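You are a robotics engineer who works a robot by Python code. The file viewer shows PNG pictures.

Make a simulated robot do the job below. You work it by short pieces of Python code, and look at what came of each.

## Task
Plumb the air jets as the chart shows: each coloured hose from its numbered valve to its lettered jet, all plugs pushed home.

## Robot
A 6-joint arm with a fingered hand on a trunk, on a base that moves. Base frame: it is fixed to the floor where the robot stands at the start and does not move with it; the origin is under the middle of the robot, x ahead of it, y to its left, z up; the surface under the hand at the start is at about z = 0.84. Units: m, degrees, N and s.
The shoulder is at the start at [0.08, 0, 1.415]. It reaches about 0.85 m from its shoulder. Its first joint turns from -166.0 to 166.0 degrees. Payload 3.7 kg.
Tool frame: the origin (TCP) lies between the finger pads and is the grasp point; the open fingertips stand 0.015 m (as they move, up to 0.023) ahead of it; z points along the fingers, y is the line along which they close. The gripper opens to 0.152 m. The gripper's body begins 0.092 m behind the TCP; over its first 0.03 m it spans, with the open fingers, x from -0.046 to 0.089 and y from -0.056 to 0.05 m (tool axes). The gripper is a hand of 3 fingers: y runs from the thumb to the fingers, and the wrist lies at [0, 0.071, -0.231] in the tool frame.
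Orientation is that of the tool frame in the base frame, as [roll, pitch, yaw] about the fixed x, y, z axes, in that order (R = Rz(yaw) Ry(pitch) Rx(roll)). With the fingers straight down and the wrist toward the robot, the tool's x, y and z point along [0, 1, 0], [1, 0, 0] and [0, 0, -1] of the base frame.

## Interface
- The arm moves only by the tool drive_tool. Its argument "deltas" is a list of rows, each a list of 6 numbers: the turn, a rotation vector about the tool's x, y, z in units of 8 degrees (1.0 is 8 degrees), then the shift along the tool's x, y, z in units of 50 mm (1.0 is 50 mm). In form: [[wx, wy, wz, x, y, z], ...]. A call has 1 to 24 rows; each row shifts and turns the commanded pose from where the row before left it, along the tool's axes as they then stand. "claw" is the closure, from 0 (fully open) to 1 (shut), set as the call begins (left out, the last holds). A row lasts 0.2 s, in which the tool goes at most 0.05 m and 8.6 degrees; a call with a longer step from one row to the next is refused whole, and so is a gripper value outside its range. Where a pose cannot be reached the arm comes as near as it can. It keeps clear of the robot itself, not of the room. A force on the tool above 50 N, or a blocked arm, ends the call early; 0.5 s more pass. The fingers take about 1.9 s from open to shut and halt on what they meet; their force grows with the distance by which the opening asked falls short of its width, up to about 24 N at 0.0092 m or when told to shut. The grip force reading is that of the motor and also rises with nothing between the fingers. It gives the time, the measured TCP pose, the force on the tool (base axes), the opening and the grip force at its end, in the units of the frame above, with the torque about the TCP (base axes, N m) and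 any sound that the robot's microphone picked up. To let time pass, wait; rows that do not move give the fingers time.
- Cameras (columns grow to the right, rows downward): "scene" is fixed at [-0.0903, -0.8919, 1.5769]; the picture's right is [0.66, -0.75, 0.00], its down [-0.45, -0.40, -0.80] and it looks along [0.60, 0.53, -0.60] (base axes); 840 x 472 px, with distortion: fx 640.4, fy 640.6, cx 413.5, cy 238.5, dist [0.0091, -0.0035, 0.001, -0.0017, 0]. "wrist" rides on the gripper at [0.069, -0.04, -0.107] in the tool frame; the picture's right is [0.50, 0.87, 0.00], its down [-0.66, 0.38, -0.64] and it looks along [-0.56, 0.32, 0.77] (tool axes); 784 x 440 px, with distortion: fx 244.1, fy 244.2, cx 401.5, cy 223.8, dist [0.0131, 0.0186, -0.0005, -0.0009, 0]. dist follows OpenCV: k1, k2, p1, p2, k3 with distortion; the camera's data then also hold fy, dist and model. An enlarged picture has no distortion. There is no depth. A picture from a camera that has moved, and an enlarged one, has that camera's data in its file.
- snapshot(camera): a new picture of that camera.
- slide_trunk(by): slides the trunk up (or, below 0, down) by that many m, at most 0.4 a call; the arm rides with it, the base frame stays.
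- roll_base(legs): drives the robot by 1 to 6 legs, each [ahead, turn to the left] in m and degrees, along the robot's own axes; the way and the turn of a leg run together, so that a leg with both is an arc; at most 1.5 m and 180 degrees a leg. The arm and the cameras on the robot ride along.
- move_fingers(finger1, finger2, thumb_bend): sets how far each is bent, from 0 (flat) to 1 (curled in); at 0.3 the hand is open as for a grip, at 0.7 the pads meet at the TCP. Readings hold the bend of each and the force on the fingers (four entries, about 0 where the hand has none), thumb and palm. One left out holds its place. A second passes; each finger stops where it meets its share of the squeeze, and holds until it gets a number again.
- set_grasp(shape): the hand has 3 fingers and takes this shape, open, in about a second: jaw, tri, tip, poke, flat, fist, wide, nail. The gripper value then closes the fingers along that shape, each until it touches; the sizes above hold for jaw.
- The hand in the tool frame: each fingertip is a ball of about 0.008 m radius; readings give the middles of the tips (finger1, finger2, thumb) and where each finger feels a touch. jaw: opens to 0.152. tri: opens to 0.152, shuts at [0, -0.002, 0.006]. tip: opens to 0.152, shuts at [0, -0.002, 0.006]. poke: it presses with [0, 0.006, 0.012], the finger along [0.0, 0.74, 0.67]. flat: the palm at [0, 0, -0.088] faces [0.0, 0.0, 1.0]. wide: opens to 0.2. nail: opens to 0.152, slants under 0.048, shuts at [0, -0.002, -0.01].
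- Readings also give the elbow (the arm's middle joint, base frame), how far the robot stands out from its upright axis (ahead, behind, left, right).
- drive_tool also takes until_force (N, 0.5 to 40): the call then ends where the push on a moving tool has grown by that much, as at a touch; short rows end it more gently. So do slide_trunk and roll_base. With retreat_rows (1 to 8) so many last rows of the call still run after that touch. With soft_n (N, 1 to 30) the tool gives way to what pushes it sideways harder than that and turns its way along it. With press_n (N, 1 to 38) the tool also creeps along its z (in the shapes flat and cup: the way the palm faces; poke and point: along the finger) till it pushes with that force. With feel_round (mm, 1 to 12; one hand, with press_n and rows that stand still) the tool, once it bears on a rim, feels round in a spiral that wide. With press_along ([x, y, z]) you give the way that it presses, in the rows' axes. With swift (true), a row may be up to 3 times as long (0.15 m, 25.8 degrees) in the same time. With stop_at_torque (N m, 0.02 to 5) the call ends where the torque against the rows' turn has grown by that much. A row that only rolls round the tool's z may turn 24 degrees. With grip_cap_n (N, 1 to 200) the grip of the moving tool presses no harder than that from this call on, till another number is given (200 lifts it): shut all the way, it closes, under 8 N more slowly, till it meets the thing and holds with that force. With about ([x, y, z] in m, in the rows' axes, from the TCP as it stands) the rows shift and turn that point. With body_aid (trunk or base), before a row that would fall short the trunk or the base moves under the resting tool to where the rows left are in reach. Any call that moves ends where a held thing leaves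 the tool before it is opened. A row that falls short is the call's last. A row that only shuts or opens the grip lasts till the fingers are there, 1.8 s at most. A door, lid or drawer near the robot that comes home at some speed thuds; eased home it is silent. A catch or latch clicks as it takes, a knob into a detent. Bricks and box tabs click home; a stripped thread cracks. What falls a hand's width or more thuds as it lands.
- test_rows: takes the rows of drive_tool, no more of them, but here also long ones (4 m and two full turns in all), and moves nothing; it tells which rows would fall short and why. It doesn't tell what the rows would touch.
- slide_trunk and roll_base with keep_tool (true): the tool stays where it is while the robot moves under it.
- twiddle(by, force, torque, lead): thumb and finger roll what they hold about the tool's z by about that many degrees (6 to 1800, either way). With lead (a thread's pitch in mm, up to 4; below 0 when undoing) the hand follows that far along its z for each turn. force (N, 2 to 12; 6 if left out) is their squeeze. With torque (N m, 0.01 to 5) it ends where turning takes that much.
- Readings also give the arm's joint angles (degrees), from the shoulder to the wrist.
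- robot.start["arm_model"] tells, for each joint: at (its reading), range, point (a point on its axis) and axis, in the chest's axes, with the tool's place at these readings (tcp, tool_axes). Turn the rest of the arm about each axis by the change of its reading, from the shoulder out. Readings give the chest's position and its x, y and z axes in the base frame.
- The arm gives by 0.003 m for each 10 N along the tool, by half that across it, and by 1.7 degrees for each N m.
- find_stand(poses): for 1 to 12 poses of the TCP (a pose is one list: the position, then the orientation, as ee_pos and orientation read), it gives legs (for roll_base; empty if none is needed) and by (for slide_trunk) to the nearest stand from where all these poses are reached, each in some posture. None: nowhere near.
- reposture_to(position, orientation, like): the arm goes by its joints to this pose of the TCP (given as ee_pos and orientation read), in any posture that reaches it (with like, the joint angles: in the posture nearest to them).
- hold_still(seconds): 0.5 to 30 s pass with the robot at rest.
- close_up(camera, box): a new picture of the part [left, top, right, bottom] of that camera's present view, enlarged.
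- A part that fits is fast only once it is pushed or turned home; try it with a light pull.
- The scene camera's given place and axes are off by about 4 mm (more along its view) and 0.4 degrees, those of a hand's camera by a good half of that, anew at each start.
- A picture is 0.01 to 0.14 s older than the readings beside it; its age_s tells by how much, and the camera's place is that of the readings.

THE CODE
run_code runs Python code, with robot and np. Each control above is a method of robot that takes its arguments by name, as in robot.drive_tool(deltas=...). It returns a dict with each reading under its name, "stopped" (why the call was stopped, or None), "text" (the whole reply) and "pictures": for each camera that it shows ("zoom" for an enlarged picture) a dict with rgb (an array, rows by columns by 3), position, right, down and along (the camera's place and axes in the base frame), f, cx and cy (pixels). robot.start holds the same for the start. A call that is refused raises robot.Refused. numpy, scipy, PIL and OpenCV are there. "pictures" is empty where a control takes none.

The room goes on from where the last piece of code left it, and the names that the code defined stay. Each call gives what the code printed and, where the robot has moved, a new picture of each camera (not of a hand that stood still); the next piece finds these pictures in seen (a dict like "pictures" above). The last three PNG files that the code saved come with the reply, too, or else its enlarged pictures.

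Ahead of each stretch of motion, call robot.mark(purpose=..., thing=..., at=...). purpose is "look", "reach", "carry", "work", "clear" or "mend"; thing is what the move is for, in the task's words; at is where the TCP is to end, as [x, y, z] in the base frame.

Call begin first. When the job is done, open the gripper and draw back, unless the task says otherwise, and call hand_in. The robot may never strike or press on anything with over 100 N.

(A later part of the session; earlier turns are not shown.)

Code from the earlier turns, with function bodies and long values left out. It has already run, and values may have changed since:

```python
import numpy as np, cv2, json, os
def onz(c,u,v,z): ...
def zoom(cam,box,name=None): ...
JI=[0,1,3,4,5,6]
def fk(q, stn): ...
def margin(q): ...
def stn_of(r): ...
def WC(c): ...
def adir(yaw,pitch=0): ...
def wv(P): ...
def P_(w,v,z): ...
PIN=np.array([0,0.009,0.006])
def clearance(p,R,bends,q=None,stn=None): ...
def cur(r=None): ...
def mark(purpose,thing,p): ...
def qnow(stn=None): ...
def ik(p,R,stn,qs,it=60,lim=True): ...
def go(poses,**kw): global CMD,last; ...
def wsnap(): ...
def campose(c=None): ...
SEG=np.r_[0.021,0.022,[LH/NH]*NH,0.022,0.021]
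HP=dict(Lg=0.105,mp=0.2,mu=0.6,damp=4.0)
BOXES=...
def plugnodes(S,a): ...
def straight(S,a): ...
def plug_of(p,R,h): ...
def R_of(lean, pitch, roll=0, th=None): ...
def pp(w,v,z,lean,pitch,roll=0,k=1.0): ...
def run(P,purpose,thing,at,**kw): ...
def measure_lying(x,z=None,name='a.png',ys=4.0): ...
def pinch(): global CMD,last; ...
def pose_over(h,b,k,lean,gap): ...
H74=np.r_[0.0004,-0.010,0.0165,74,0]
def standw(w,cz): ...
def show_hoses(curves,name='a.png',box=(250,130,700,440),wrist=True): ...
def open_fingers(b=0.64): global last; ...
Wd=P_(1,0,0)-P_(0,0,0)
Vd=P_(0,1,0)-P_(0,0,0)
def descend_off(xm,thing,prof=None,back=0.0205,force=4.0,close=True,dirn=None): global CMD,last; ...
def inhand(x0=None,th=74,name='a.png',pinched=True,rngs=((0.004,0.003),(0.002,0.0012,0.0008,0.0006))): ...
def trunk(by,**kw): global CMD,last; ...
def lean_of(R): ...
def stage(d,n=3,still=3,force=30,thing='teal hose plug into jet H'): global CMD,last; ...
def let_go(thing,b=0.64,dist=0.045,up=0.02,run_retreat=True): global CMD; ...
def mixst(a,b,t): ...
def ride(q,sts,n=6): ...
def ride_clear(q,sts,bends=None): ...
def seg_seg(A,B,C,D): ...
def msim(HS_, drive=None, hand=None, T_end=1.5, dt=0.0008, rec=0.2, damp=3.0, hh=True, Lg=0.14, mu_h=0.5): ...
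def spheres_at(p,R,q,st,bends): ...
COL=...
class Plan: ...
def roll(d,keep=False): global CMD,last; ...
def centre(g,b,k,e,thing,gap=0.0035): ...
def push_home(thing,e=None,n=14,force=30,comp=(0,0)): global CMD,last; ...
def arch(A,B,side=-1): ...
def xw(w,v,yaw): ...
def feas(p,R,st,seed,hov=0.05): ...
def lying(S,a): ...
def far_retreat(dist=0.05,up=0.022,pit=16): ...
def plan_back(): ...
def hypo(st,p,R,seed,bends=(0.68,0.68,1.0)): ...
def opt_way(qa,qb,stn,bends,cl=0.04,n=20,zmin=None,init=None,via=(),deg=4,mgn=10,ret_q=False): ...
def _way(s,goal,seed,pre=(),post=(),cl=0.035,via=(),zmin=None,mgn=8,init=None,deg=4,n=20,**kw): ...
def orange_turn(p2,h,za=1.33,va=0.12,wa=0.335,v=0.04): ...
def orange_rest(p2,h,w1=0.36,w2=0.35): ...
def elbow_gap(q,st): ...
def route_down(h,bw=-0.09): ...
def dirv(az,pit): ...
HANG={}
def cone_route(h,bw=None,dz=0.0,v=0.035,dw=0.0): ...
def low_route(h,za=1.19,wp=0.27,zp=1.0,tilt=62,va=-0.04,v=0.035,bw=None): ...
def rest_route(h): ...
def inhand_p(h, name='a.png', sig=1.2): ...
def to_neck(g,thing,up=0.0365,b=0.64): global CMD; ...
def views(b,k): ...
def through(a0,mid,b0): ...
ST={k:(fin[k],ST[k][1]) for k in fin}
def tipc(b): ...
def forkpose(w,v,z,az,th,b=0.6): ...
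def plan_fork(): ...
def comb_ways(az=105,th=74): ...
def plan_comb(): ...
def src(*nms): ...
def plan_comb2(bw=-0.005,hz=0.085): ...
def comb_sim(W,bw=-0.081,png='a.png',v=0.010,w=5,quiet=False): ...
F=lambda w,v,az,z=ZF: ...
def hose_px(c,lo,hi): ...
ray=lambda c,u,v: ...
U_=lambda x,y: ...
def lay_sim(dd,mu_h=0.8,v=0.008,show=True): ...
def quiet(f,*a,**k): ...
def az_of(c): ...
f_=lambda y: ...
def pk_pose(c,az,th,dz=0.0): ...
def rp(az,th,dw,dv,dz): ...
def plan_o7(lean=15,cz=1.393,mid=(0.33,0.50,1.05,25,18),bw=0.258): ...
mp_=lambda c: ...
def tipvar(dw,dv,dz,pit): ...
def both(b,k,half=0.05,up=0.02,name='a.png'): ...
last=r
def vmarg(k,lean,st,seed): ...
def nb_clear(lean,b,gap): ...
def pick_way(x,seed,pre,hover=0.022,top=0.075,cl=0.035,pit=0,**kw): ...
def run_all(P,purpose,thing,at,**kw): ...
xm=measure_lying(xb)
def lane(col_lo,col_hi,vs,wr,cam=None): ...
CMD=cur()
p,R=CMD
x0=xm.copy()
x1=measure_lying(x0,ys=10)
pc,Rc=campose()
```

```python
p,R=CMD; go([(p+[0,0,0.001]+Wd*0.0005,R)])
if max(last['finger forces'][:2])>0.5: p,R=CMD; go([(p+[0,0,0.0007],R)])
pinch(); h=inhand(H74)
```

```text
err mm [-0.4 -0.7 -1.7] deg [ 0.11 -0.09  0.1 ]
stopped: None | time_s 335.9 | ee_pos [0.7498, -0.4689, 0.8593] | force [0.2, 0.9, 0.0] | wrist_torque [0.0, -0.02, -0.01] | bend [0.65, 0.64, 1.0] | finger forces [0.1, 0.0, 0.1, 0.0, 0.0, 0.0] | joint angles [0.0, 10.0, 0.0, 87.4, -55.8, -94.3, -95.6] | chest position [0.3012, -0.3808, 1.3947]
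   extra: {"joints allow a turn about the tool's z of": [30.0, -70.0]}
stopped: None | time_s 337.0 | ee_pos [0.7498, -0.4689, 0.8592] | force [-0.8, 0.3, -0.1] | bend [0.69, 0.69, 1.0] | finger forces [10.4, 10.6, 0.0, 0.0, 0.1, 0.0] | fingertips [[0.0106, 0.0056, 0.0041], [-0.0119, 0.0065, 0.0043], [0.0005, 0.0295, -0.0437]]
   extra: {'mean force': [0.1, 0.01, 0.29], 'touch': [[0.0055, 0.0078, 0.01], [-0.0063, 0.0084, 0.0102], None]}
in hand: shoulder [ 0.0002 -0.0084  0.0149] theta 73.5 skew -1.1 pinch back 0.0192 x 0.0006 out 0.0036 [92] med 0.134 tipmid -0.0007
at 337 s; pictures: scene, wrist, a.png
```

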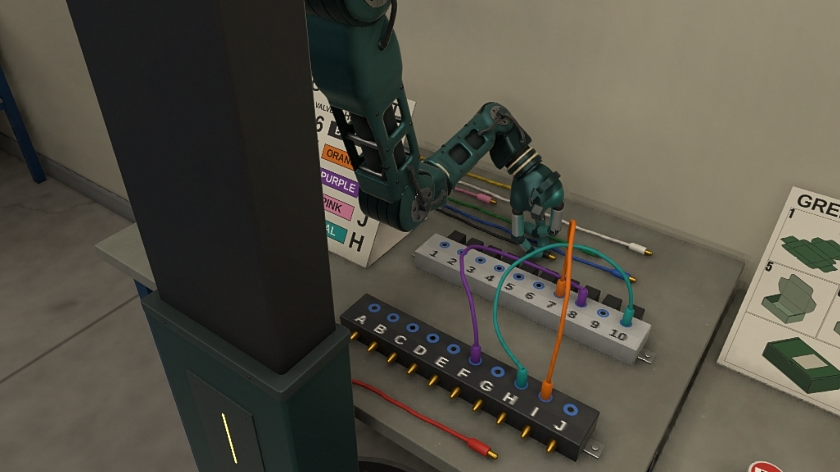

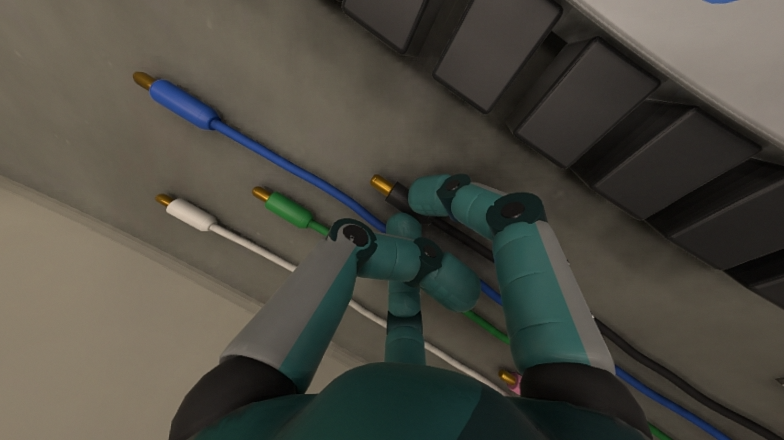

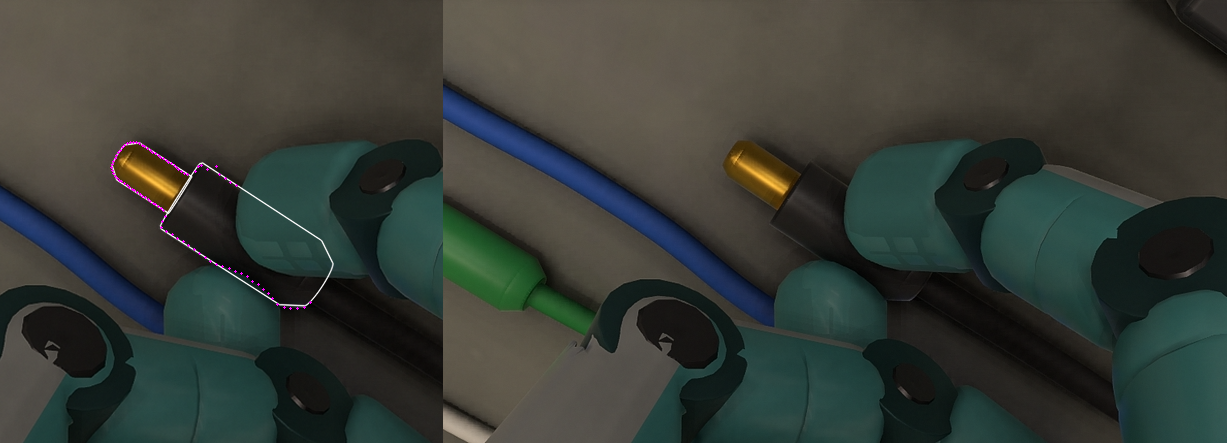

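```python
def descend_off(xm,thing,back=0.0185,force=3.0,close=True):
    global last,CMD
    pc,Rc=campose(); pk=xm[:3]-adir(xm[3])*back+[0,0,0.002]-Rc@(PIN+[0.0006,0,0]); d=pk-pc; print('delta mm',np.round(wv(d)*1000,1)); p,R=CMD
    dz=d[2]+0.0035; hs=[]; z=0
    while z>dz-0.0065:
        z-=float(np.clip((z-dz-0.001)*0.6,0.0015,0.005)); hs.append(z)
    P=[(p+np.r_[d[:2]*min(1,(i+1)/2),z],R) for i,z in enumerate(hs)]; P.append((P[-1][0]+[0,0,0.0013],R))
    mark('reach',thing,pk); r=go(P,until_force=force,retreat_rows=1); CMD=cur()
    for i in range(2):
        if max(last['finger forces'][:2])>0.6: p,R=CMD; go([(p+[0,0,0.0009],R)])
    print('  above pick height mm %.1f'%((campose()[0]-pk)[2]*1000), 'lateral',np.round(wv(campose()[0]-pk)[:2]*1000,1))
    if close: pinch()
hb=h.copy(); print(HANG); print(COL.keys()); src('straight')
q_=qnow(); pts=fk(q_,stn_of(last))[2]; print(np.round(wv(pts),3))
for cz in (1.395,1.47):
  for pit in (-45,-60,-75):
    for az in (270,290,310):
        pq=pp(0.70,0.44,1.37,az,pit); st=standw(0.261,cz); q,e=ik(pq[0],pq[1],st,[-20,20,0,100,-90,-90,-120],lim=False)
        print(cz,pit,az,np.round(q[JI]),'%.3f'%e,round(margin(q)),'%.3f'%elbow_gap(q,st),{k:(round(float(v[0]),3),v[1]) for k,v in clearance(pq[0],pq[1],[.68,.68,1],q,st).items() if v[0]<0.05})
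```

```text
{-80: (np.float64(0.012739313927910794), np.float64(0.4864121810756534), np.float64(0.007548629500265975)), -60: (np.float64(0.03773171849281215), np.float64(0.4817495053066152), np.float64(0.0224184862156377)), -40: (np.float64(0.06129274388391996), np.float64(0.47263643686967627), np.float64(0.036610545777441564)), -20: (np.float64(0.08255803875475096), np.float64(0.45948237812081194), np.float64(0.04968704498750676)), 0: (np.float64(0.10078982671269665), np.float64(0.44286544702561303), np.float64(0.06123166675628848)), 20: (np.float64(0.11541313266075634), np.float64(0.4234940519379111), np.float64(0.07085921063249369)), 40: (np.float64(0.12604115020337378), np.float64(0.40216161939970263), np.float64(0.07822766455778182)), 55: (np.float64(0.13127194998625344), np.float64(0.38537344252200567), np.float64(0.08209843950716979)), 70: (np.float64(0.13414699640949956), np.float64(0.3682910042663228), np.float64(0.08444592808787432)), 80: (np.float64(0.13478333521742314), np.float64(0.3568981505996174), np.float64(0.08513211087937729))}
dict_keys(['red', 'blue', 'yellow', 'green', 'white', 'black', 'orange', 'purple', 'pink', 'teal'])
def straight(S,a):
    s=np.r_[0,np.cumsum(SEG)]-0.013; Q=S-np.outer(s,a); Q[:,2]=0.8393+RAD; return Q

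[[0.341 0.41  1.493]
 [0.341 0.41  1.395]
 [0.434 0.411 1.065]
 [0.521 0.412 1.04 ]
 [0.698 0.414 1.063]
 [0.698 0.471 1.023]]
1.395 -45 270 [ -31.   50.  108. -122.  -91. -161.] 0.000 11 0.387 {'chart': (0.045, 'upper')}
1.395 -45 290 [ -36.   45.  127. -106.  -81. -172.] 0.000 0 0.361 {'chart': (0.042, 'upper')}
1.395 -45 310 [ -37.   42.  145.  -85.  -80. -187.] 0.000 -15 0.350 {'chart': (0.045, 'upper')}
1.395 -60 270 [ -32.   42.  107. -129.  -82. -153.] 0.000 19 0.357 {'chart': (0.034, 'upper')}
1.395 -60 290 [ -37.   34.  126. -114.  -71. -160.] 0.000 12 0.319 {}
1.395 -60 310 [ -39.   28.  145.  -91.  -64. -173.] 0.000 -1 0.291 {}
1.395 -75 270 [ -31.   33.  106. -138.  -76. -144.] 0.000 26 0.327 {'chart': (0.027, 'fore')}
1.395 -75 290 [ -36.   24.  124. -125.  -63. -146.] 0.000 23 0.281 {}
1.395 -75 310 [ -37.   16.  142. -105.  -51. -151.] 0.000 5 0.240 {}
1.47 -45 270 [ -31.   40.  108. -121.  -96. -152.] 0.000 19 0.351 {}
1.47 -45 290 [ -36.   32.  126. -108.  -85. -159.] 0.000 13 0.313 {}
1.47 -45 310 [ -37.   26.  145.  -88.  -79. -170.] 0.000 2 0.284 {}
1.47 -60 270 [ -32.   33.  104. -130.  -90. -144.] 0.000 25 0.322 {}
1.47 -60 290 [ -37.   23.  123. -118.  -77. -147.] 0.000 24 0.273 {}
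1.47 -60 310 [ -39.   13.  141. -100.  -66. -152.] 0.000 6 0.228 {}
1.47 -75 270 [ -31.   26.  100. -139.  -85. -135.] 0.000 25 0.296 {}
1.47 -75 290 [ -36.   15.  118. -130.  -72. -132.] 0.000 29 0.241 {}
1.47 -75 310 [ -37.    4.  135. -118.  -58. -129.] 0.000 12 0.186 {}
at 337 s; pictures: none, as the robot has not moved
```

```python
pD,RD=pose_over(hb,0,3,180,0.011)
mark('carry','black hose plug to jet D',pD); trunk(1.465-stn_of(last)[3])
h=inhand(hb); z=zoom('scene',(420,160,600,290),'b.png')
```

```text
stopped: None | time_s 338.4 | ee_pos [0.7502, -0.4683, 0.93] | force [0.8, -0.2, 0.0] | joint angles [0.0, 10.1, 0.0, 87.2, -55.8, -94.2, -95.5] | chest position [0.3008, -0.3808, 1.4655]
   extra: {'touch': [[0.006, 0.0085, 0.0101], [-0.006, 0.0087, 0.0096], None]}
in hand: shoulder [ 0.0003 -0.0086  0.0142] theta 74.2 skew -0.8 pinch back 0.0191 x 0.0006 out 0.0031 [93] med 0.122 tipmid -0.0007
at 338 s; pictures: scene, wrist, a.png, b.png
```

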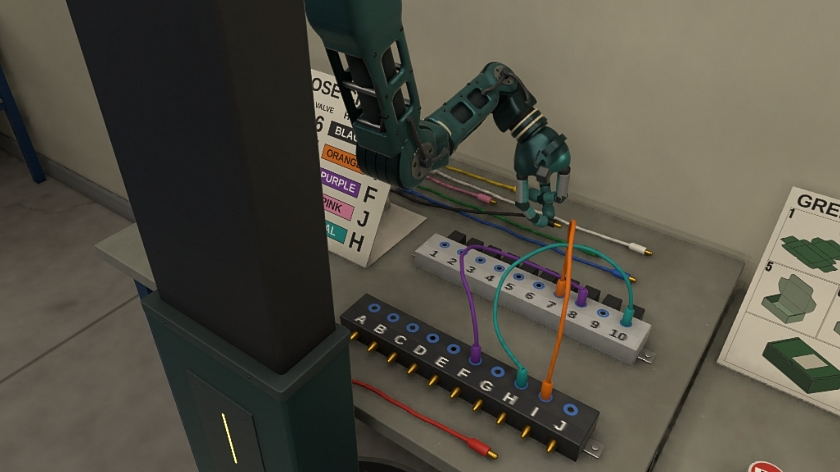

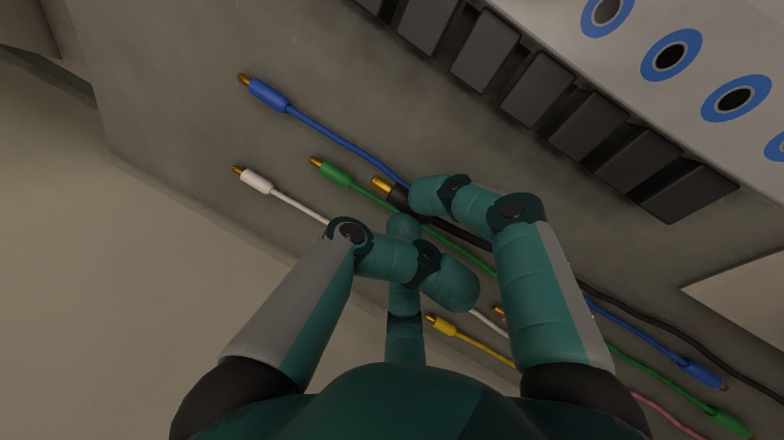

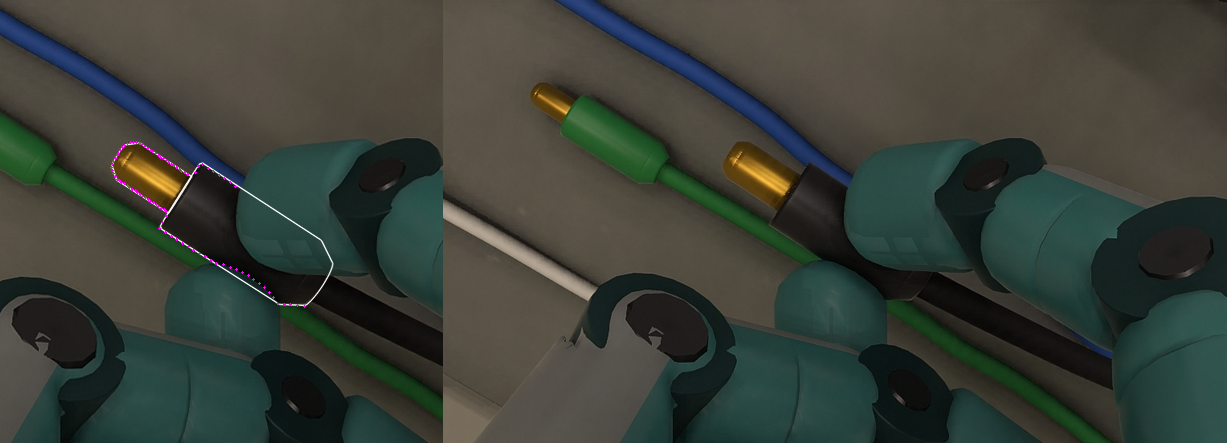

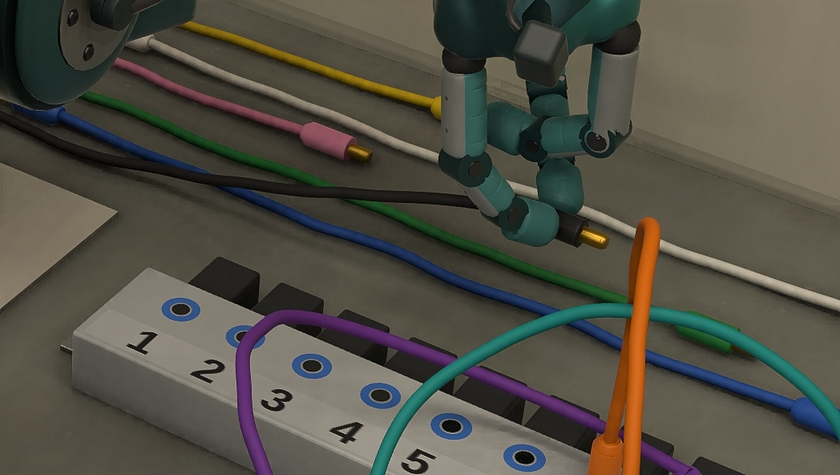

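```python
hb=h.copy()
def end_type(x_lying,h,box,name='b.png'):
    S0_=wv(x_lying[:3]); a0_=wv(adir(x_lying[3])); Q=straight(S0_,a0_); pc,Rc=campose(); S1,a1=plug_of(pc,Rc,h); out={}
    for end in (0,1):
        st_={'black':(Q.copy() if end==0 else Q[::-1].copy(),(0,0))}
        fin,_=quiet(msim,st_,('black',end,[(0,S0_,a0_),(1.5,S1,a1)]),T_end=1.0)[0]; out[end]=fin['black']
    show_hoses([(out[0],(0,255,255)),(out[1],(255,0,255))],name=name,box=box); return out
o=end_type(x1,hb,(400,160,600,290))
```

```text
at 338 s; pictures: b.png
```

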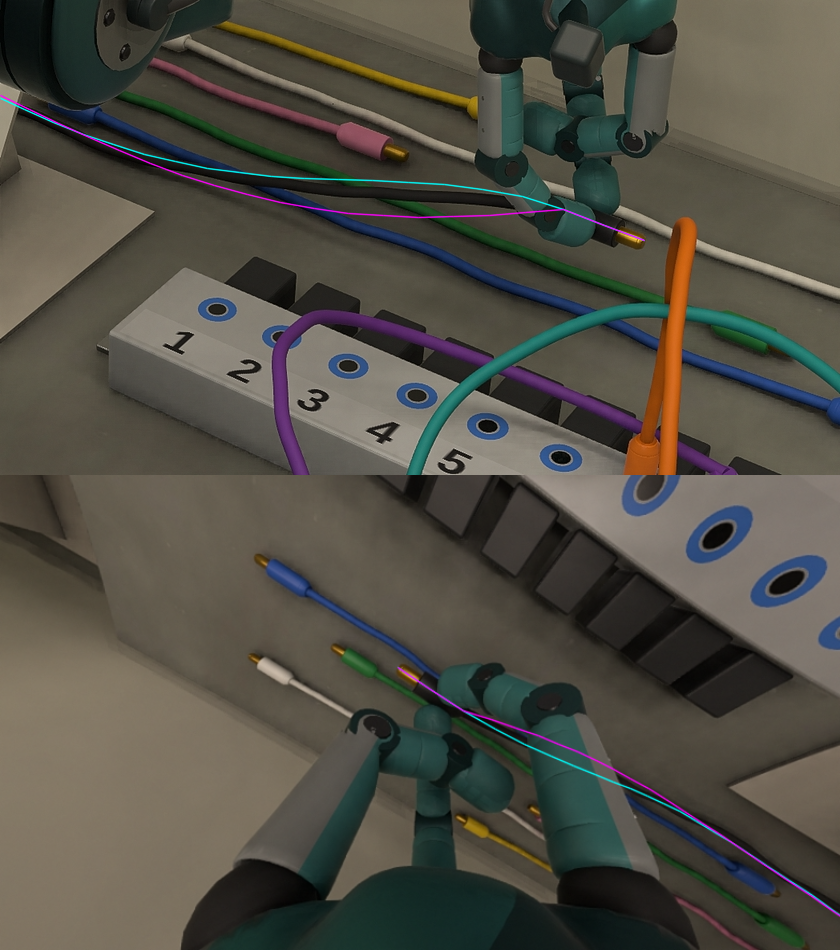

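```python
STb=dict(ST); STb['black']=(o[0],(0,0))
for r_ in (90,-90): print(r_,lean_of(pp(0.38,0.5,0.95,270,90,r_)[1]))
def plan_to_jet(h,k,hi=(0.70,0.44,1.385,275,-60),bw=-0.03,land=0.07,lean=181,sg=1,wl=0.405,seed=(-32,33,0,104,-130,-90,-144),vv=0.045,lift=True):
    pl=Plan([.69,.69,1]); vj=0.4025+0.0369*k
    if lift:
        p,R=CMD; c=wv(p+R@PIN)
        pl.arm([pp(c[0]+0.005,c[1]-0.01,1.12,272,-22),pp(*hi)],v=0.042,w=8)
    pl.roll(bw); ph,Rh=pose_over(h,0,k,lean,0.011); v0=vj-0.44-0.0+land-0.07
    W=[pp(wl,v0+0.10,1.375,272,-45,sg*5),pp(wl,v0+0.095,1.30,270,-25,sg*18,k=0.8),pp(wl-0.005,v0+0.22,1.205,270,5,sg*40),pp(wl-0.015,v0+0.345,1.085,270,48,sg*68),(ph+[0,0,0.05]-Vd*0.012,pp(0,0,0,270,84,sg*87)[1]),(ph,Rh,0.5)]
    pl.arm(W,v=vv,w=8); return pl
sg=1 if abs(lean_of(pp(0.38,0.5,0.95,270,90,90)[1])-180)<5 else -1
pl=plan_to_jet(hb,3,sg=sg); pl.show(hb,3); print(pl.ok)
fin=pl.sim(STb,'black',0,hb)
def tail(pl,name,step=3):
    for i,c in enumerate(pl.rec[name]):
        if i%step==0 or i==len(pl.rec[name])-1:
            a=c[-1]-c[-3]; a/=np.linalg.norm(a); print('  %.1f rear'%(i*0.2),np.round(c[-3],3),'az %.0f pitch %.0f'%(np.degrees(np.arctan2(-a[1],a[0]))%360,-np.degrees(np.arcsin(a[2]))))
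tail(pl,'black')
```

```text
90 179.99999999999997
-90 359.99999999999994
rows 13 ikerr 0.0000 margin 9 (4, [-12, 15, 107, -83, -106, -120]) max dq 7 end [-33, 32, 110, -127, -84, -147] {}
ride {} 
rows 30 ikerr 0.0000 margin -14 (9, [-57, 55, 73, -118, -129, -120]) max dq 13 end [43, -21, 98, 29, -56, -55] {'jets': (0.0235, 'f3.0', 29), 'nozzles': (0.0236, 'f3.0', 29)}
0.0 [0.698 0.555 0.919] [-0.  1. -0.] 91 [  0  10  87 -56 -94 -95]
0.6 [0.701 0.55  1.02 ] [0.02 0.98 0.19] 91 [  -7   12  100  -70 -103 -108]
1.2 [0.703 0.537 1.143] [0.05 0.91 0.42] 92 [ -15   17  109  -90 -105 -125]
1.8 [0.702 0.499 1.263] [0.06 0.75 0.66] 94 [ -25   24  111 -110 -100 -138]
2.4 [0.701 0.46  1.378] [0.06 0.54 0.84] 95 [ -32   31  110 -124  -87 -146]
3.3 [0.697 0.452 1.4  ] [0.06 0.49 0.87] 95 [ -33   32  110 -127  -84 -147]
3.9 [0.65  0.452 1.4  ] [0.06 0.49 0.87] 95 [ -33   32  110 -127  -84 -147]
4.5 [0.57  0.451 1.4  ] [0.06 0.49 0.87] 95 [ -33   32  110 -127  -84 -147]
5.1 [0.486 0.451 1.4  ] [0.06 0.49 0.87] 95 [ -33   32  110 -127  -84 -147]
5.6 [0.425 0.45  1.4  ] [0.06 0.49 0.87] 95 [ -33   32  110 -127  -84 -147]
6.4 [0.411 0.45  1.4  ] [0.06 0.49 0.87] 95 [ -33   32  110 -127  -84 -147]
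7.0 [0.409 0.345 1.395] [0.05 0.58 0.81] 96 [ -44   43   94 -132  -99 -146]
7.6 [0.406 0.219 1.386] [0.04 0.69 0.73] 97 [ -54   59   63 -131 -120 -136]
8.2 [0.405 0.188 1.335] [0.01 0.84 0.54] 107 [ -56   58   66 -121 -129 -123]
8.8 [0.404 0.229 1.27 ] [-0.01  0.96  0.27] 129 [ -55   43   97 -113 -128 -116]
9.4 [0.402 0.306 1.205] [-0.01  1.   -0.06] 159 [ -48   23  128  -96 -127 -101]
10.0 [0.398 0.362 1.144] [-0.04  0.92 -0.38] 176 [ -36    3  143  -67 -125  -68]
10.6 [0.394 0.416 1.085] [-0.02  0.74 -0.67] 184 [-14 -19 144 -34 -98 -37]
11.2 [0.388 0.46  1.02 ] [-0.03  0.46 -0.89] 184 [ 13 -27 131  -8 -70 -34]
11.8 [0.382 0.499 0.953] [-0.01  0.14 -0.99] 182 [ 36 -25 113  18 -59 -47]
12.4 [0.382 0.513 0.902] [ 0. -0. -1.] 181 [ 43 -21  98  29 -56 -55]
False
  touches: {'teal/orange': (0.0, 14.4), 'purple/orange': (0.0, 14.4)} T 12.9 max moment 0.0619
  0.0 rear [0.715 0.099 0.846] az 88 pitch 0
  0.6 rear [0.713 0.125 0.846] az 87 pitch 0
  1.2 rear [0.71  0.185 0.846] az 87 pitch 0
  1.8 rear [0.703 0.293 0.85 ] az 87 pitch 9
  2.4 rear [0.694 0.433 0.921] az 271 pitch 87
  3.0 rear [0.695 0.386 0.944] az 185 pitch 90
  3.6 rear [0.687 0.406 0.943] az 335 pitch 87
  4.2 rear [0.62  0.398 0.943] az 14 pitch 87
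  4.8 rear [0.532 0.4   0.943] az 355 pitch 87
  5.4 rear [0.449 0.398 0.943] az 2 pitch 88
  6.0 rear [0.402 0.399 0.943] az 343 pitch 90
  6.6 rear [0.406 0.399 0.942] az 306 pitch 90
  7.2 rear [0.403 0.275 0.939] az 270 pitch 85
  7.8 rear [0.402 0.128 0.931] az 271 pitch 86
  8.4 rear [0.404 0.085 0.887] az 98 pitch 89
  9.0 rear [0.426 0.054 0.864] az 234 pitch 29
  9.6 rear [0.444 0.078 0.846] az 188 pitch 0
  10.2 rear [0.444 0.076 0.846] az 195 pitch 0
  10.8 rear [0.441 0.101 0.846] az 152 pitch 0
  11.4 rear [0.417 0.119 0.846] az 101 pitch 0
  12.0 rear [0.407 0.139 0.846] az 88 pitch 0
  12.6 rear [0.406 0.14  0.846] az 87 pitch 0
  13.2 rear [0.406 0.14  0.846] az 86 pitch 0
  13.8 rear [0.406 0.14  0.846] az 86 pitch 0
  14.4 rear [0.406 0.14  0.846] az 86 pitch 0
at 338 s; pictures: a.png
```

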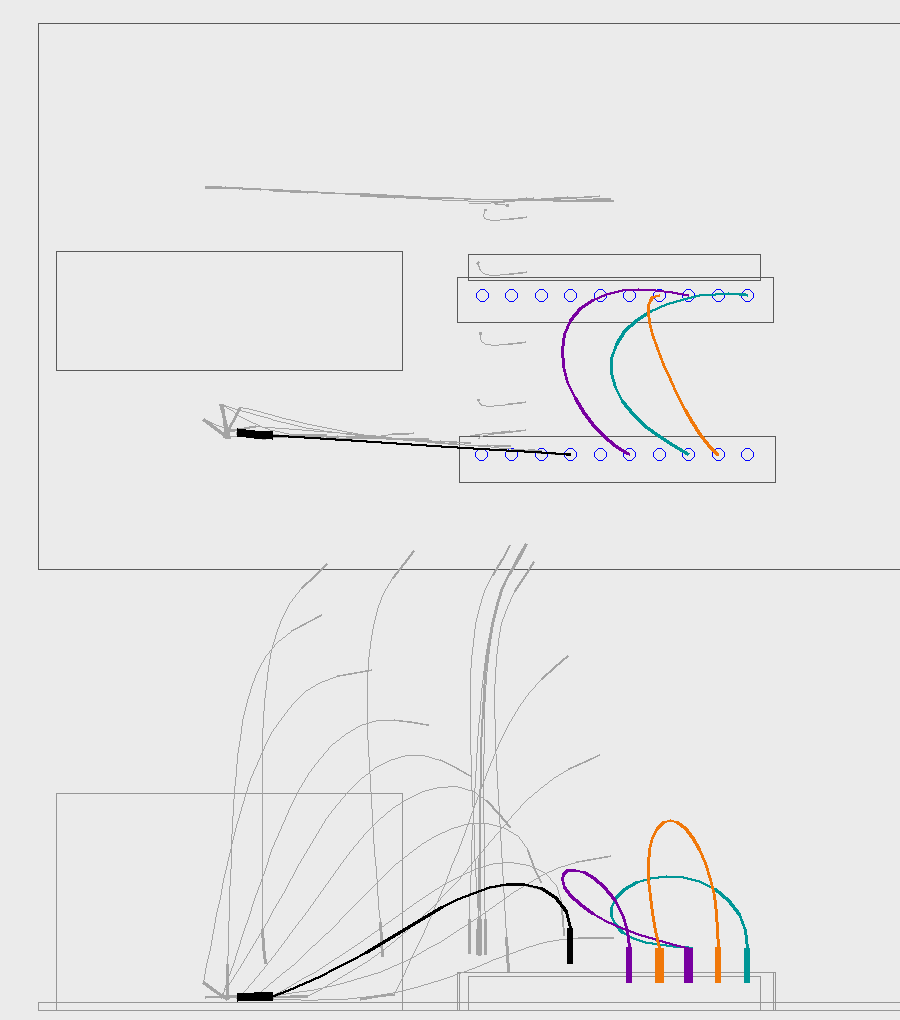

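```python
ZS=np.array([1.30,1.265,1.24,1.20,1.15,1.10,1.05,1.0,0.95,0.9015]); PS=np.array([15,18,20,26,35,47,60,73,85,90.])
def hang_nodes(S,a,end=0):
    Q=np.zeros((25,3)); Q[:3]=plugnodes(S,a); d=-a.copy()
    for i in range(3,25):
        d=d+np.array([0,0,-0.35]); d/=np.linalg.norm(d); Q[i]=Q[i-1]+d*SEG[i-1]
    return Q if end==0 else Q[::-1].copy()
def steady(end=0,hp=None):
    tr=[]; 
    for i,(z_,p_) in enumerate(zip(ZS,PS)):
        a=dirv(270,p_); tr+=[(1.5+i*3.0,np.array([0.0,-5+0.3*i,z_]),a),(1.5+i*3.0+1.5,np.array([0.0,-5+0.3*i+0.15,z_]),a)]
    return tr
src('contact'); print(BOXES)
```

```text
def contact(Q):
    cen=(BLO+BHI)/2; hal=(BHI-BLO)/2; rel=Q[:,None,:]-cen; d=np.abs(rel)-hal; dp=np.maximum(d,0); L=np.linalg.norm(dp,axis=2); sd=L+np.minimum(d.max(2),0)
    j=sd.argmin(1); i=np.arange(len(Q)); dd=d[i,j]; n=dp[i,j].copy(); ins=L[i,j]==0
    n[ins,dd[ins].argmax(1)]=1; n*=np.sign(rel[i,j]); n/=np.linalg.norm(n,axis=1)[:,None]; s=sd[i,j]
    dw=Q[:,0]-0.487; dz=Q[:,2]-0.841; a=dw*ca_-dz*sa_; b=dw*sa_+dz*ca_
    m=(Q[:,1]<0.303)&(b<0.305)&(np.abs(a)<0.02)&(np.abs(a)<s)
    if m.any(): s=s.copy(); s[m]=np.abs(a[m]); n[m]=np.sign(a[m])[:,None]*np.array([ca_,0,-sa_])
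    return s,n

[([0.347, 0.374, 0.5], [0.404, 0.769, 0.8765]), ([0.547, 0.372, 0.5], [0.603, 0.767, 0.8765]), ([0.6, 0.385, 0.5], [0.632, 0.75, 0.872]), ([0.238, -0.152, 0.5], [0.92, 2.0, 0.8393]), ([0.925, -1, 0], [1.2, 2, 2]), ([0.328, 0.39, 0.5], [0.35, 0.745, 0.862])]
at 338 s; pictures: none, as the robot has not moved
```

```python
def steady(end=0):
    tr=[]; v_=0.1
    for i,(z_,p_) in enumerate(zip(ZS,PS)):
        a=dirv(270,p_); tr+=[(i*3.0,np.array([0.8,v_,z_]),a),(i*3.0+2.0,np.array([0.8,v_+0.10,z_]),a)]; v_+=0.18
    fin,rec=quiet(msim,{'black':(hang_nodes(tr[0][1],tr[0][2],end),(0,0))},('black',end,tr),T_end=0.2)[0]; o_=[]
    for i in range(len(ZS)):
        c=rec['black'][int(round((i*3.0+2.0)/0.2))]; c=c if end==0 else c[::-1]; S=c[0]+(c[2]-c[0])*0.013/0.043; a=c[-1]-c[-3]
        o_.append(S[1]-c[-1,1]); print(ZS[i],PS[i],'D(tip) %.3f rear z %.3f pitch %.0f top %.3f'%(o_[-1],c[-3,2],-np.degrees(np.arcsin(a[2]/np.linalg.norm(a))),c[:,2].max()))
    return np.array(o_)
D0=steady(0)
```

```text
1.3 15.0 D(tip) 0.150 rear z 0.926 pitch 89 top 1.308
1.265 18.0 D(tip) 0.153 rear z 0.895 pitch 89 top 1.275
1.24 20.0 D(tip) 0.205 rear z 0.882 pitch 65 top 1.252
1.2 26.0 D(tip) 0.261 rear z 0.863 pitch 28 top 1.218
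1.15 35.0 D(tip) 0.311 rear z 0.849 pitch 8 top 1.175
1.1 47.0 D(tip) 0.353 rear z 0.849 pitch 8 top 1.138
1.05 60.0 D(tip) 0.379 rear z 0.849 pitch 8 top 1.101
1.0 73.0 D(tip) 0.395 rear z 0.848 pitch 6 top 1.064
0.95 85.0 D(tip) 0.403 rear z 0.846 pitch 0 top 1.027
0.9015 90.0 D(tip) 0.418 rear z 0.846 pitch 0 top 0.986
at 338 s; pictures: none, as the robot has not moved
```

```python
def hp_(h,w,v,z,az,pit,roll,k=1.0):
    # pose that puts the held plug's shoulder at (w,v,z), pin along (az,pit); roll about the pin
    R_=R_of(az,pit,roll,th=h[3]); return (P_(w,v,z)-R_@h[:3],R_,k)
def best_rolls(h,pts,st,q0,r0,r1,rs=np.arange(-30,151,10.)):
    tab=[]; qprev=q0
    for j,(w_,v_,z_,az,pit) in enumerate(pts):
        row=[]; order=np.argsort(np.abs(rs-(r0+(r1-r0)*min(1,(j+1)/3)))); res={}
        qs=qprev
        for i in order:
            near=min(res,key=lambda m:abs(m-i)) if res else None
            pq=hp_(h,w_,v_,z_,az,pit,rs[i]); q,e=ik(pq[0],pq[1],st,res[near][1] if near is not None else qprev,it=30,lim=False)
            m=min(margin(q),q[3]-20,(elbow_gap(q,st)-0.075)*400+6) if e<1e-3 else -99; res[i]=(m,q)
        qprev=res[order[0]][1]; tab.append([res[i][0] for i in range(len(rs))]); print((w_,round(v_,3),z_,pit),' '.join('%3d'%x for x in tab[-1]))
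    return np.array(tab)
def land_pts(k,drag=0.06,wl=0.405,D=None,wj=0.3817):
    D=D0 if D is None else D; vj=0.4025+0.0369*k; vt=vj-D[-1]-drag; fr=np.array([-0.35,0,0.15,0.35,0.5,0.62,0.74,0.85,0.93,1.0]); o=[]
    for i in range(len(ZS)-1):
        t=np.clip((ZS[2]-ZS[i])/(ZS[2]-0.95),0,1); o.append((round(wl+(wj-wl)*t,3),vt+D[i]+drag*fr[i],ZS[i],270,PS[i]))
    return o
pts=[(0.37,0.30,1.35,272,-25)]+land_pts(3)
for bw in (-0.06,-0.12):
    print('base',bw,'rolls',np.arange(-30,151,10)); st=standw(bw,1.465); tab=best_rolls(hb,pts,st,np.array([-33,32,0,110,-127,-84,-147.]),0,90)
```

```text
base -0.06 rolls [-30 -20 -10   0  10  20  30  40  50  60  70  80  90 100 110 120 130 140 150]
(0.37, 0.3, 1.35, -25) -17 -13  -9  -5  -1   2   6  10  14  17  14  13  14  17  21  26  29  26  21
(np.float64(0.405), np.float64(0.165), np.float64(1.3), np.float64(15.0)) -32 -35 -35 -34 -31 -28 -24 -20 -16 -12  -9  -7  -5  -5  -5  -6  -8 -11 -16
(np.float64(0.405), np.float64(0.189), np.float64(1.265), np.float64(18.0)) -34 -35 -35 -34 -32 -28 -25 -21 -17 -13 -10  -7  -6  -5  -5  -6  -9 -11 -15
(np.float64(0.405), np.float64(0.25), np.float64(1.24), np.float64(20.0)) -34 -35 -34 -33 -30 -27 -24 -19 -15 -11  -7  -5  -3  -2  -2  -3  -5  -7 -10
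(np.float64(0.402), np.float64(0.317), np.float64(1.2), np.float64(26.0)) -32 -33 -33 -32 -31 -28 -24 -20 -14  -9  -5  -1   0   1   0   0  -1  -3  -6
(np.float64(0.398), np.float64(0.376), np.float64(1.15), np.float64(35.0)) -27 -29 -30 -29 -28 -26 -21 -16  -8  -1   4   7   8   8   7   5   3   1  -1
(np.float64(0.394), np.float64(0.426), np.float64(1.1), np.float64(47.0)) -20 -21 -22 -21 -19 -16 -11  -4   4   3   5   4   5  10  17  14  11   8   5
(np.float64(0.39), np.float64(0.46), np.float64(1.05), np.float64(60.0))  -8 -10 -10 -10  -7  -4   0   7  15  13   2  -7  -9  -4   4  15  20  15  12
(np.float64(0.386), np.float64(0.481), np.float64(1.0), np.float64(73.0))   7   3   2   2   3   6   9  15  22  20   8  -2 -10 -11  -4   6  18  25  20
(np.float64(0.382), np.float64(0.495), np.float64(0.95), np.float64(85.0)) -99 -99   2  17  15  16  18  21  26  29  18   8  -1  -8  -7   0  11  24  29
base -0.12 rolls [-30 -20 -10   0  10  20  30  40  50  60  70  80  90 100 110 120 130 140 150]
(0.37, 0.3, 1.35, -25) -20 -15 -11  -6  -2   2   6  11  15  19  21  20  21  24  28  33  32  27  21
(np.float64(0.405), np.float64(0.165), np.float64(1.3), np.float64(15.0)) -99 -99 -25 -27 -26 -24 -21 -17 -13  -9  -5  -3   0   0   0  -1  -3  -8 -99
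(np.float64(0.405), np.float64(0.189), np.float64(1.265), np.float64(18.0)) -99 -22 -27 -28 -27 -24 -21 -17 -13  -9  -5  -2   0   0   0  -1  -3  -7 -99
(np.float64(0.405), np.float64(0.25), np.float64(1.24), np.float64(20.0)) -20 -25 -27 -27 -26 -23 -20 -16 -11  -7  -3   0   2   4   4   2   0  -2  -6
(np.float64(0.402), np.float64(0.317), np.float64(1.2), np.float64(26.0)) -21 -24 -26 -26 -25 -23 -19 -15 -10  -4   0   4   7   8   8   7   5   2   0
(np.float64(0.398), np.float64(0.376), np.float64(1.15), np.float64(35.0)) -17 -20 -22 -22 -21 -19 -15 -10  -4   2   8  12  15  15  15  13  10   8   5
(np.float64(0.394), np.float64(0.426), np.float64(1.1), np.float64(47.0))  -8 -12 -14 -14 -13 -10  -6   0   6  13  14  17  22  26  24  21  18  14  11
(np.float64(0.39), np.float64(0.46), np.float64(1.05), np.float64(60.0))   5   0  -2  -2  -1   0   4  10  17  22  21  17  15  17  24  30  25  21  18
(np.float64(0.386), np.float64(0.481), np.float64(1.0), np.float64(73.0)) -99 -99  13  10  10  11  14  19  25  32  26  17  12  12  17  26  34  29  25
(np.float64(0.382), np.float64(0.495), np.float64(0.95), np.float64(85.0)) -99 -99 -99 -99  15  24  24  27  31  37  33  23  16  13  15  23  33  38  33
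at 338 s; pictures: none, as the robot has not moved
```

```python
ZS=np.array([1.345,1.31,1.285,1.25,1.20,1.15,1.10,1.05,1.0,0.95,0.9015]); PS=np.array([-18,-14,-10,-2,13,30,46,61,74,85,90.])
D0=steady(0)
def land_pts(k,drag=0.06,wl=0.405,D=None,wj=0.3817):
    D=D0 if D is None else D; vj=0.4025+0.0369*k; vt=vj-D[-1]-drag; fr=np.array([-0.3,0,0.12,0.25,0.38,0.5,0.62,0.74,0.85,0.95,1.0]); o=[]
    for i in range(len(ZS)-1):
        t=np.clip((ZS[2]-ZS[i])/(ZS[2]-0.95),0,1); o.append((round(float(wl+(wj-wl)*t),3),float(vt+D[i]+drag*fr[i]),float(ZS[i]),270,float(PS[i])))
    return o
pts=[(0.36,0.30,1.385,272,-38)]+land_pts(3)
st=standw(-0.12,1.465); tab=best_rolls(hb,pts,st,np.array([-33,32,0,110,-127,-84,-147.]),0,90)
```

```text
1.345 -18.0 D(tip) 0.120 rear z 0.926 pitch 89 top 1.349
1.31 -14.0 D(tip) 0.125 rear z 0.896 pitch 89 top 1.313
1.285 -10.0 D(tip) 0.178 rear z 0.883 pitch 66 top 1.287
1.25 -2.0 D(tip) 0.233 rear z 0.867 pitch 33 top 1.250
1.2 13.0 D(tip) 0.276 rear z 0.850 pitch 8 top 1.207
1.15 30.0 D(tip) 0.324 rear z 0.849 pitch 8 top 1.171
1.1 46.0 D(tip) 0.356 rear z 0.849 pitch 8 top 1.137
1.05 61.0 D(tip) 0.377 rear z 0.849 pitch 8 top 1.101
1.0 74.0 D(tip) 0.393 rear z 0.849 pitch 6 top 1.065
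0.95 85.0 D(tip) 0.403 rear z 0.846 pitch 0 top 1.027
0.9015 90.0 D(tip) 0.418 rear z 0.846 pitch 0 top 0.986
(0.36, 0.3, 1.385, -38) -18 -11  -5   0   4   9  14  19  24  24  20  17  16  17  20  25  25  17  10
(0.405, 0.137, 1.345, -18.0) -99 -99 -99 -99 -99 -17 -12  -8  -3   1   5   8  11  13  14  14  12   8   0
(0.405, 0.16, 1.31, -14.0) -99 -99 -99 -99 -19 -16 -12  -7  -3   0   4   7   9  11  11  10   8   2  -7
(0.405, 0.221, 1.285, -10.0) -99 -99 -20 -19 -16 -13  -9  -4   0   3   6   9  12  13  14  13  10   5  -1
(0.403, 0.283, 1.25, -2.0) -99 -20 -20 -18 -15 -12  -8  -4   0   3   7  10  13  14  14  13  10   6   0
(0.399, 0.334, 1.2, 13.0) -19 -21 -21 -20 -19 -16 -12  -8  -3   1   6   9  12  13  13  12   9   5   0
(0.396, 0.389, 1.15, 30.0) -16 -19 -20 -21 -20 -17 -13  -8  -2   4  10  15  17  18  17  15  12   9   6
(0.392, 0.429, 1.1, 46.0)  -9 -12 -14 -14 -13 -10  -6   0   6  13  14  17  22  26  24  21  18  14  12
(0.389, 0.457, 1.05, 61.0)   5   0  -2  -3  -1   0   4  10  16  22  21  17  14  17  23  30  25  21  18
(0.385, 0.48, 1.0, 74.0) -99 -99  14  10  10  11  14  19  25  32  26  17  12  12  17  26  34  29  24
(0.382, 0.496, 0.95, 85.0) -99 -99 -99 -99  14  24  24  27  31  37  33  24  16  13  15  22  33  38  33
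at 338 s; pictures: none, as the robot has not moved
```

```python
def plan_to_jet(h,k,hi=(0.70,0.44,1.385,275,-60),bw=-0.11,lean=181,drag=0.06,wl=0.405,vv=0.042,lift=True,doroll=True,extra=None):
    pl=Plan([.69,.69,1])
    if lift:
        p,R=CMD; c=wv(p+R@PIN); pl.arm([pp(c[0]+0.005,c[1]-0.01,1.12,272,-22),pp(*hi)],v=0.042,w=8)
    if doroll: pl.roll(bw)
    ph,Rh=pose_over(h,0,k,lean,0.011); L_=land_pts(k,drag,wl); rl=[90,95,95,95,95,93,91,90,90,270-lean]
    W=[hp_(h,0.365,0.5*(0.44+L_[0][1]),1.385,272,-40,52)]+[hp_(h,*L_[i],rl[i],k=(0.75 if i in(1,2) else 1.0)) for i in range(len(L_))]+[(ph,Rh,0.5)]
    pl.arm(W,v=vv,w=8); return pl
pl=plan_to_jet(hb,3); print(pl.ok, min(elbow_gap(f[3],f[4]) for f in pl.fr))
fin=pl.sim(STb,'black',0,hb); tail(pl,'black',2)
HP0=dict(HP)
for mu,mur,Lg in ((1.0,0.001,0.14),(0.4,0.002,0.13),(1.0,0.004,0.15)):
    HP.update(mu=mu,mur=mur); f_,_=quiet(pl.sim,{'black':STb['black']},'black',0,hb,png='b.png',Lg=Lg); print(mu,mur,Lg,np.round(f_['black'][-3],3),round(az_of(f_['black'])),[round(az_of(c)) for c in pl.rec['black'][-30:-8:2]])
HP.update(HP0)
```

```text
rows 13 ikerr 0.0000 margin 9 (4, [-12, 15, 107, -83, -106, -120]) max dq 7 end [-33, 32, 110, -127, -84, -147] {}
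ride {} 
rows 32 ikerr 0.0000 margin 10 (13, [-60, 28, 89, -114, -105, -38]) max dq 13 end [29, -10, 90, 22, -52, -39] {'jets': (0.0235, 'f3.0', 31), 'nozzles': (0.0236, 'f3.0', 31)}
True 0.0799353197386581
  touches: {'teal/orange': (0.0, 15.4), 'purple/orange': (0.0, 15.4)} T 13.9 max moment 0.0603
  0.0 rear [0.715 0.099 0.846] az 88 pitch 0
  0.4 rear [0.713 0.113 0.846] az 87 pitch 0
  0.8 rear [0.712 0.142 0.846] az 87 pitch 0
  1.2 rear [0.71  0.185 0.846] az 87 pitch 0
  1.6 rear [0.706 0.24  0.849] az 87 pitch 8
  2.0 rear [0.699 0.356 0.862] az 86 pitch 26
  2.4 rear [0.694 0.433 0.921] az 271 pitch 87
  2.8 rear [0.694 0.404 0.942] az 85 pitch 88
  3.2 rear [0.696 0.389 0.943] az 90 pitch 86
  3.6 rear [0.687 0.406 0.942] az 333 pitch 88
  4.0 rear [0.651 0.4   0.943] az 354 pitch 87
  4.4 rear [0.596 0.398 0.943] az 6 pitch 87
  4.8 rear [0.534 0.4   0.943] az 355 pitch 87
  5.2 rear [0.469 0.399 0.943] az 0 pitch 87
  5.6 rear [0.408 0.398 0.943] az 2 pitch 88
  6.0 rear [0.359 0.398 0.943] az 358 pitch 89
  6.4 rear [0.327 0.398 0.943] az 174 pitch 90
  6.8 rear [0.32  0.398 0.943] az 179 pitch 89
  7.2 rear [0.327 0.396 0.941] az 259 pitch 86
  7.6 rear [0.337 0.349 0.94 ] az 258 pitch 85
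  8.0 rear [0.352 0.277 0.94 ] az 264 pitch 88
  8.4 rear [0.36  0.225 0.939] az 262 pitch 87
  8.8 rear [0.371 0.164 0.933] az 250 pitch 86
  9.2 rear [0.393 0.092 0.927] az 261 pitch 87
  9.6 rear [0.406 0.031 0.914] az 79 pitch 88
  10.0 rear [0.407 0.038 0.89 ] az 88 pitch 85
  10.4 rear [0.405 0.081 0.871] az 88 pitch 40
  10.8 rear [0.404 0.092 0.856] az 88 pitch 17
  11.2 rear [0.403 0.102 0.849] az 87 pitch 8
  11.6 rear [0.403 0.109 0.849] az 87 pitch 8
  12.0 rear [0.402 0.117 0.849] az 86 pitch 8
  12.4 rear [0.402 0.125 0.849] az 86 pitch 8
  12.8 rear [0.401 0.134 0.846] az 86 pitch 0
  13.2 rear [0.401 0.138 0.846] az 87 pitch 0
  13.6 rear [0.401 0.14  0.846] az 87 pitch 0
  14.0 rear [0.401 0.14  0.846] az 87 pitch 0
  14.4 rear [0.401 0.14  0.846] az 87 pitch 0
  14.8 rear [0.401 0.14  0.846] az 87 pitch 0
  15.2 rear [0.401 0.14  0.846] az 87 pitch 0
1.0 0.001 0.14 [0.401 0.136 0.846] 87 [269, 85, 88, 88, 87, 87, 87, 87, 87, 87, 87]
0.4 0.002 0.13 [0.402 0.136 0.846] 87 [267, 85, 87, 88, 86, 85, 86, 86, 86, 86, 87]
1.0 0.004 0.15 [0.4   0.142 0.848] 87 [271, 85, 88, 88, 87, 87, 87, 86, 86, 87, 87]
at 338 s; pictures: a.png, b.png
```

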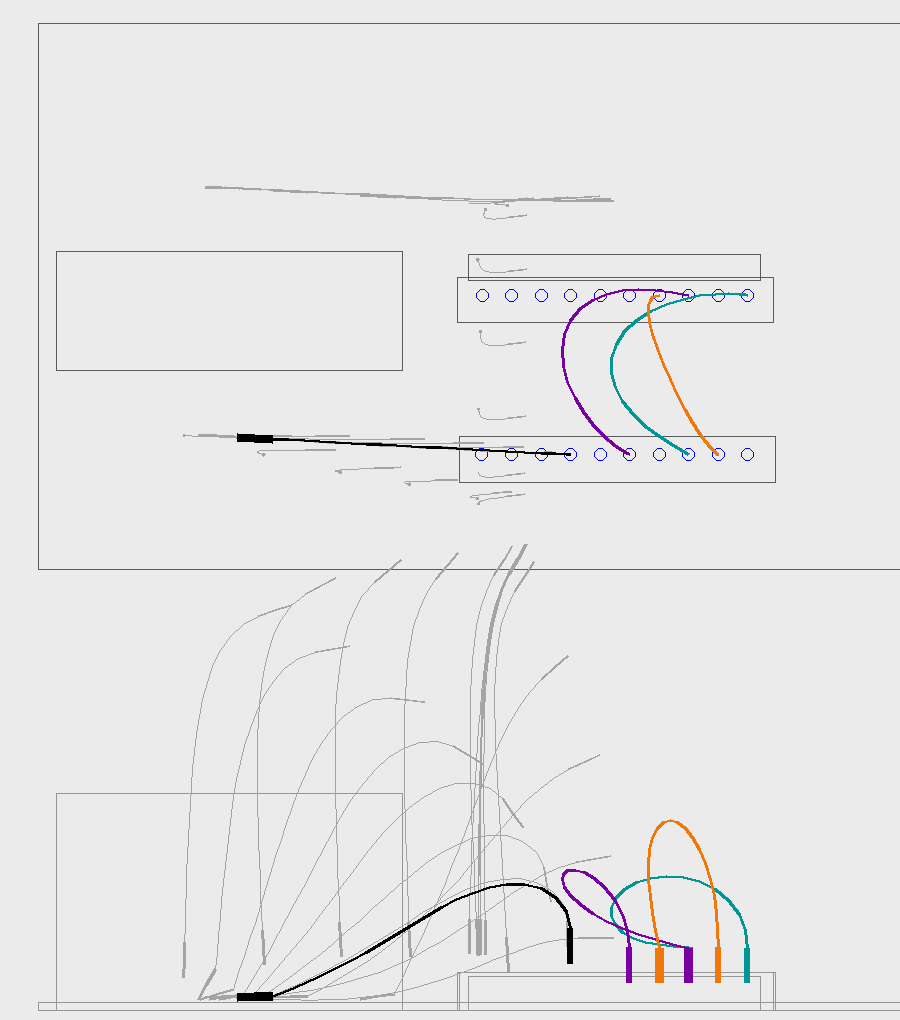

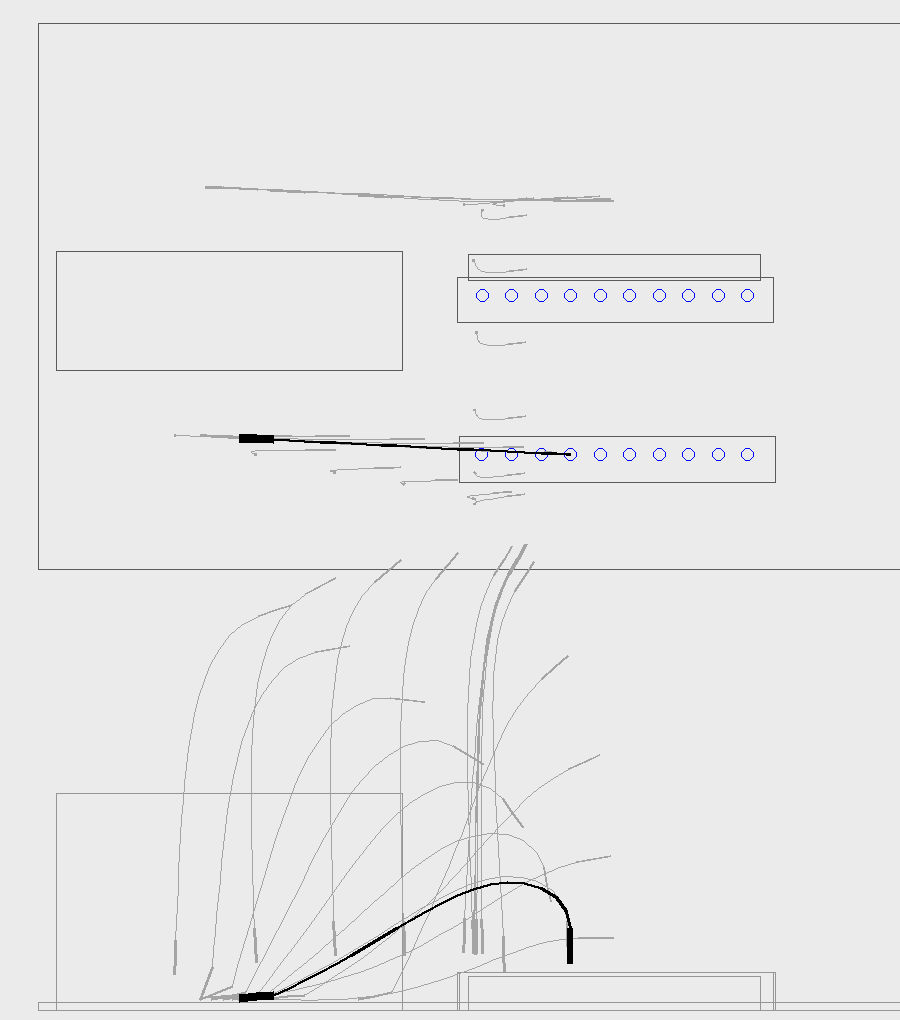

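```python
run(pl.steps[0][1],'carry','black hose plug to jet D',pD)
h=inhand(hb)
```

```text
err mm [ 1.8  0.6 -1. ] deg [-0.33  0.14  0.11]
stopped: None | time_s 341.6 | ee_pos [0.7426, -0.3616, 1.3942] | force [0.4, -0.1, 0.0] | wrist_torque [0.02, 0.01, 0.0] | bend [0.69, 0.69, 1.0] | finger forces [10.5, 11.2, 0.0, 0.1, 0.0, 0.0] | joint angles [-32.7, 32.4, 0.0, 109.5, -126.7, -84.5, -146.7] | chest position [0.301, -0.3808, 1.4655]
   extra: {'touch': [[0.0055, 0.0077, 0.0101], [-0.0065, 0.0085, 0.0094], None], "joints allow a turn about the tool's z of": [50.0, -20.0]}
in hand: shoulder [ 0.0001 -0.0089  0.0139] theta 75.4 skew -1.3 pinch back 0.0193 x 0.0006 out 0.0031 [93] med 0.085 tipmid -0.0005
at 342 s; pictures: scene, wrist, a.png
```

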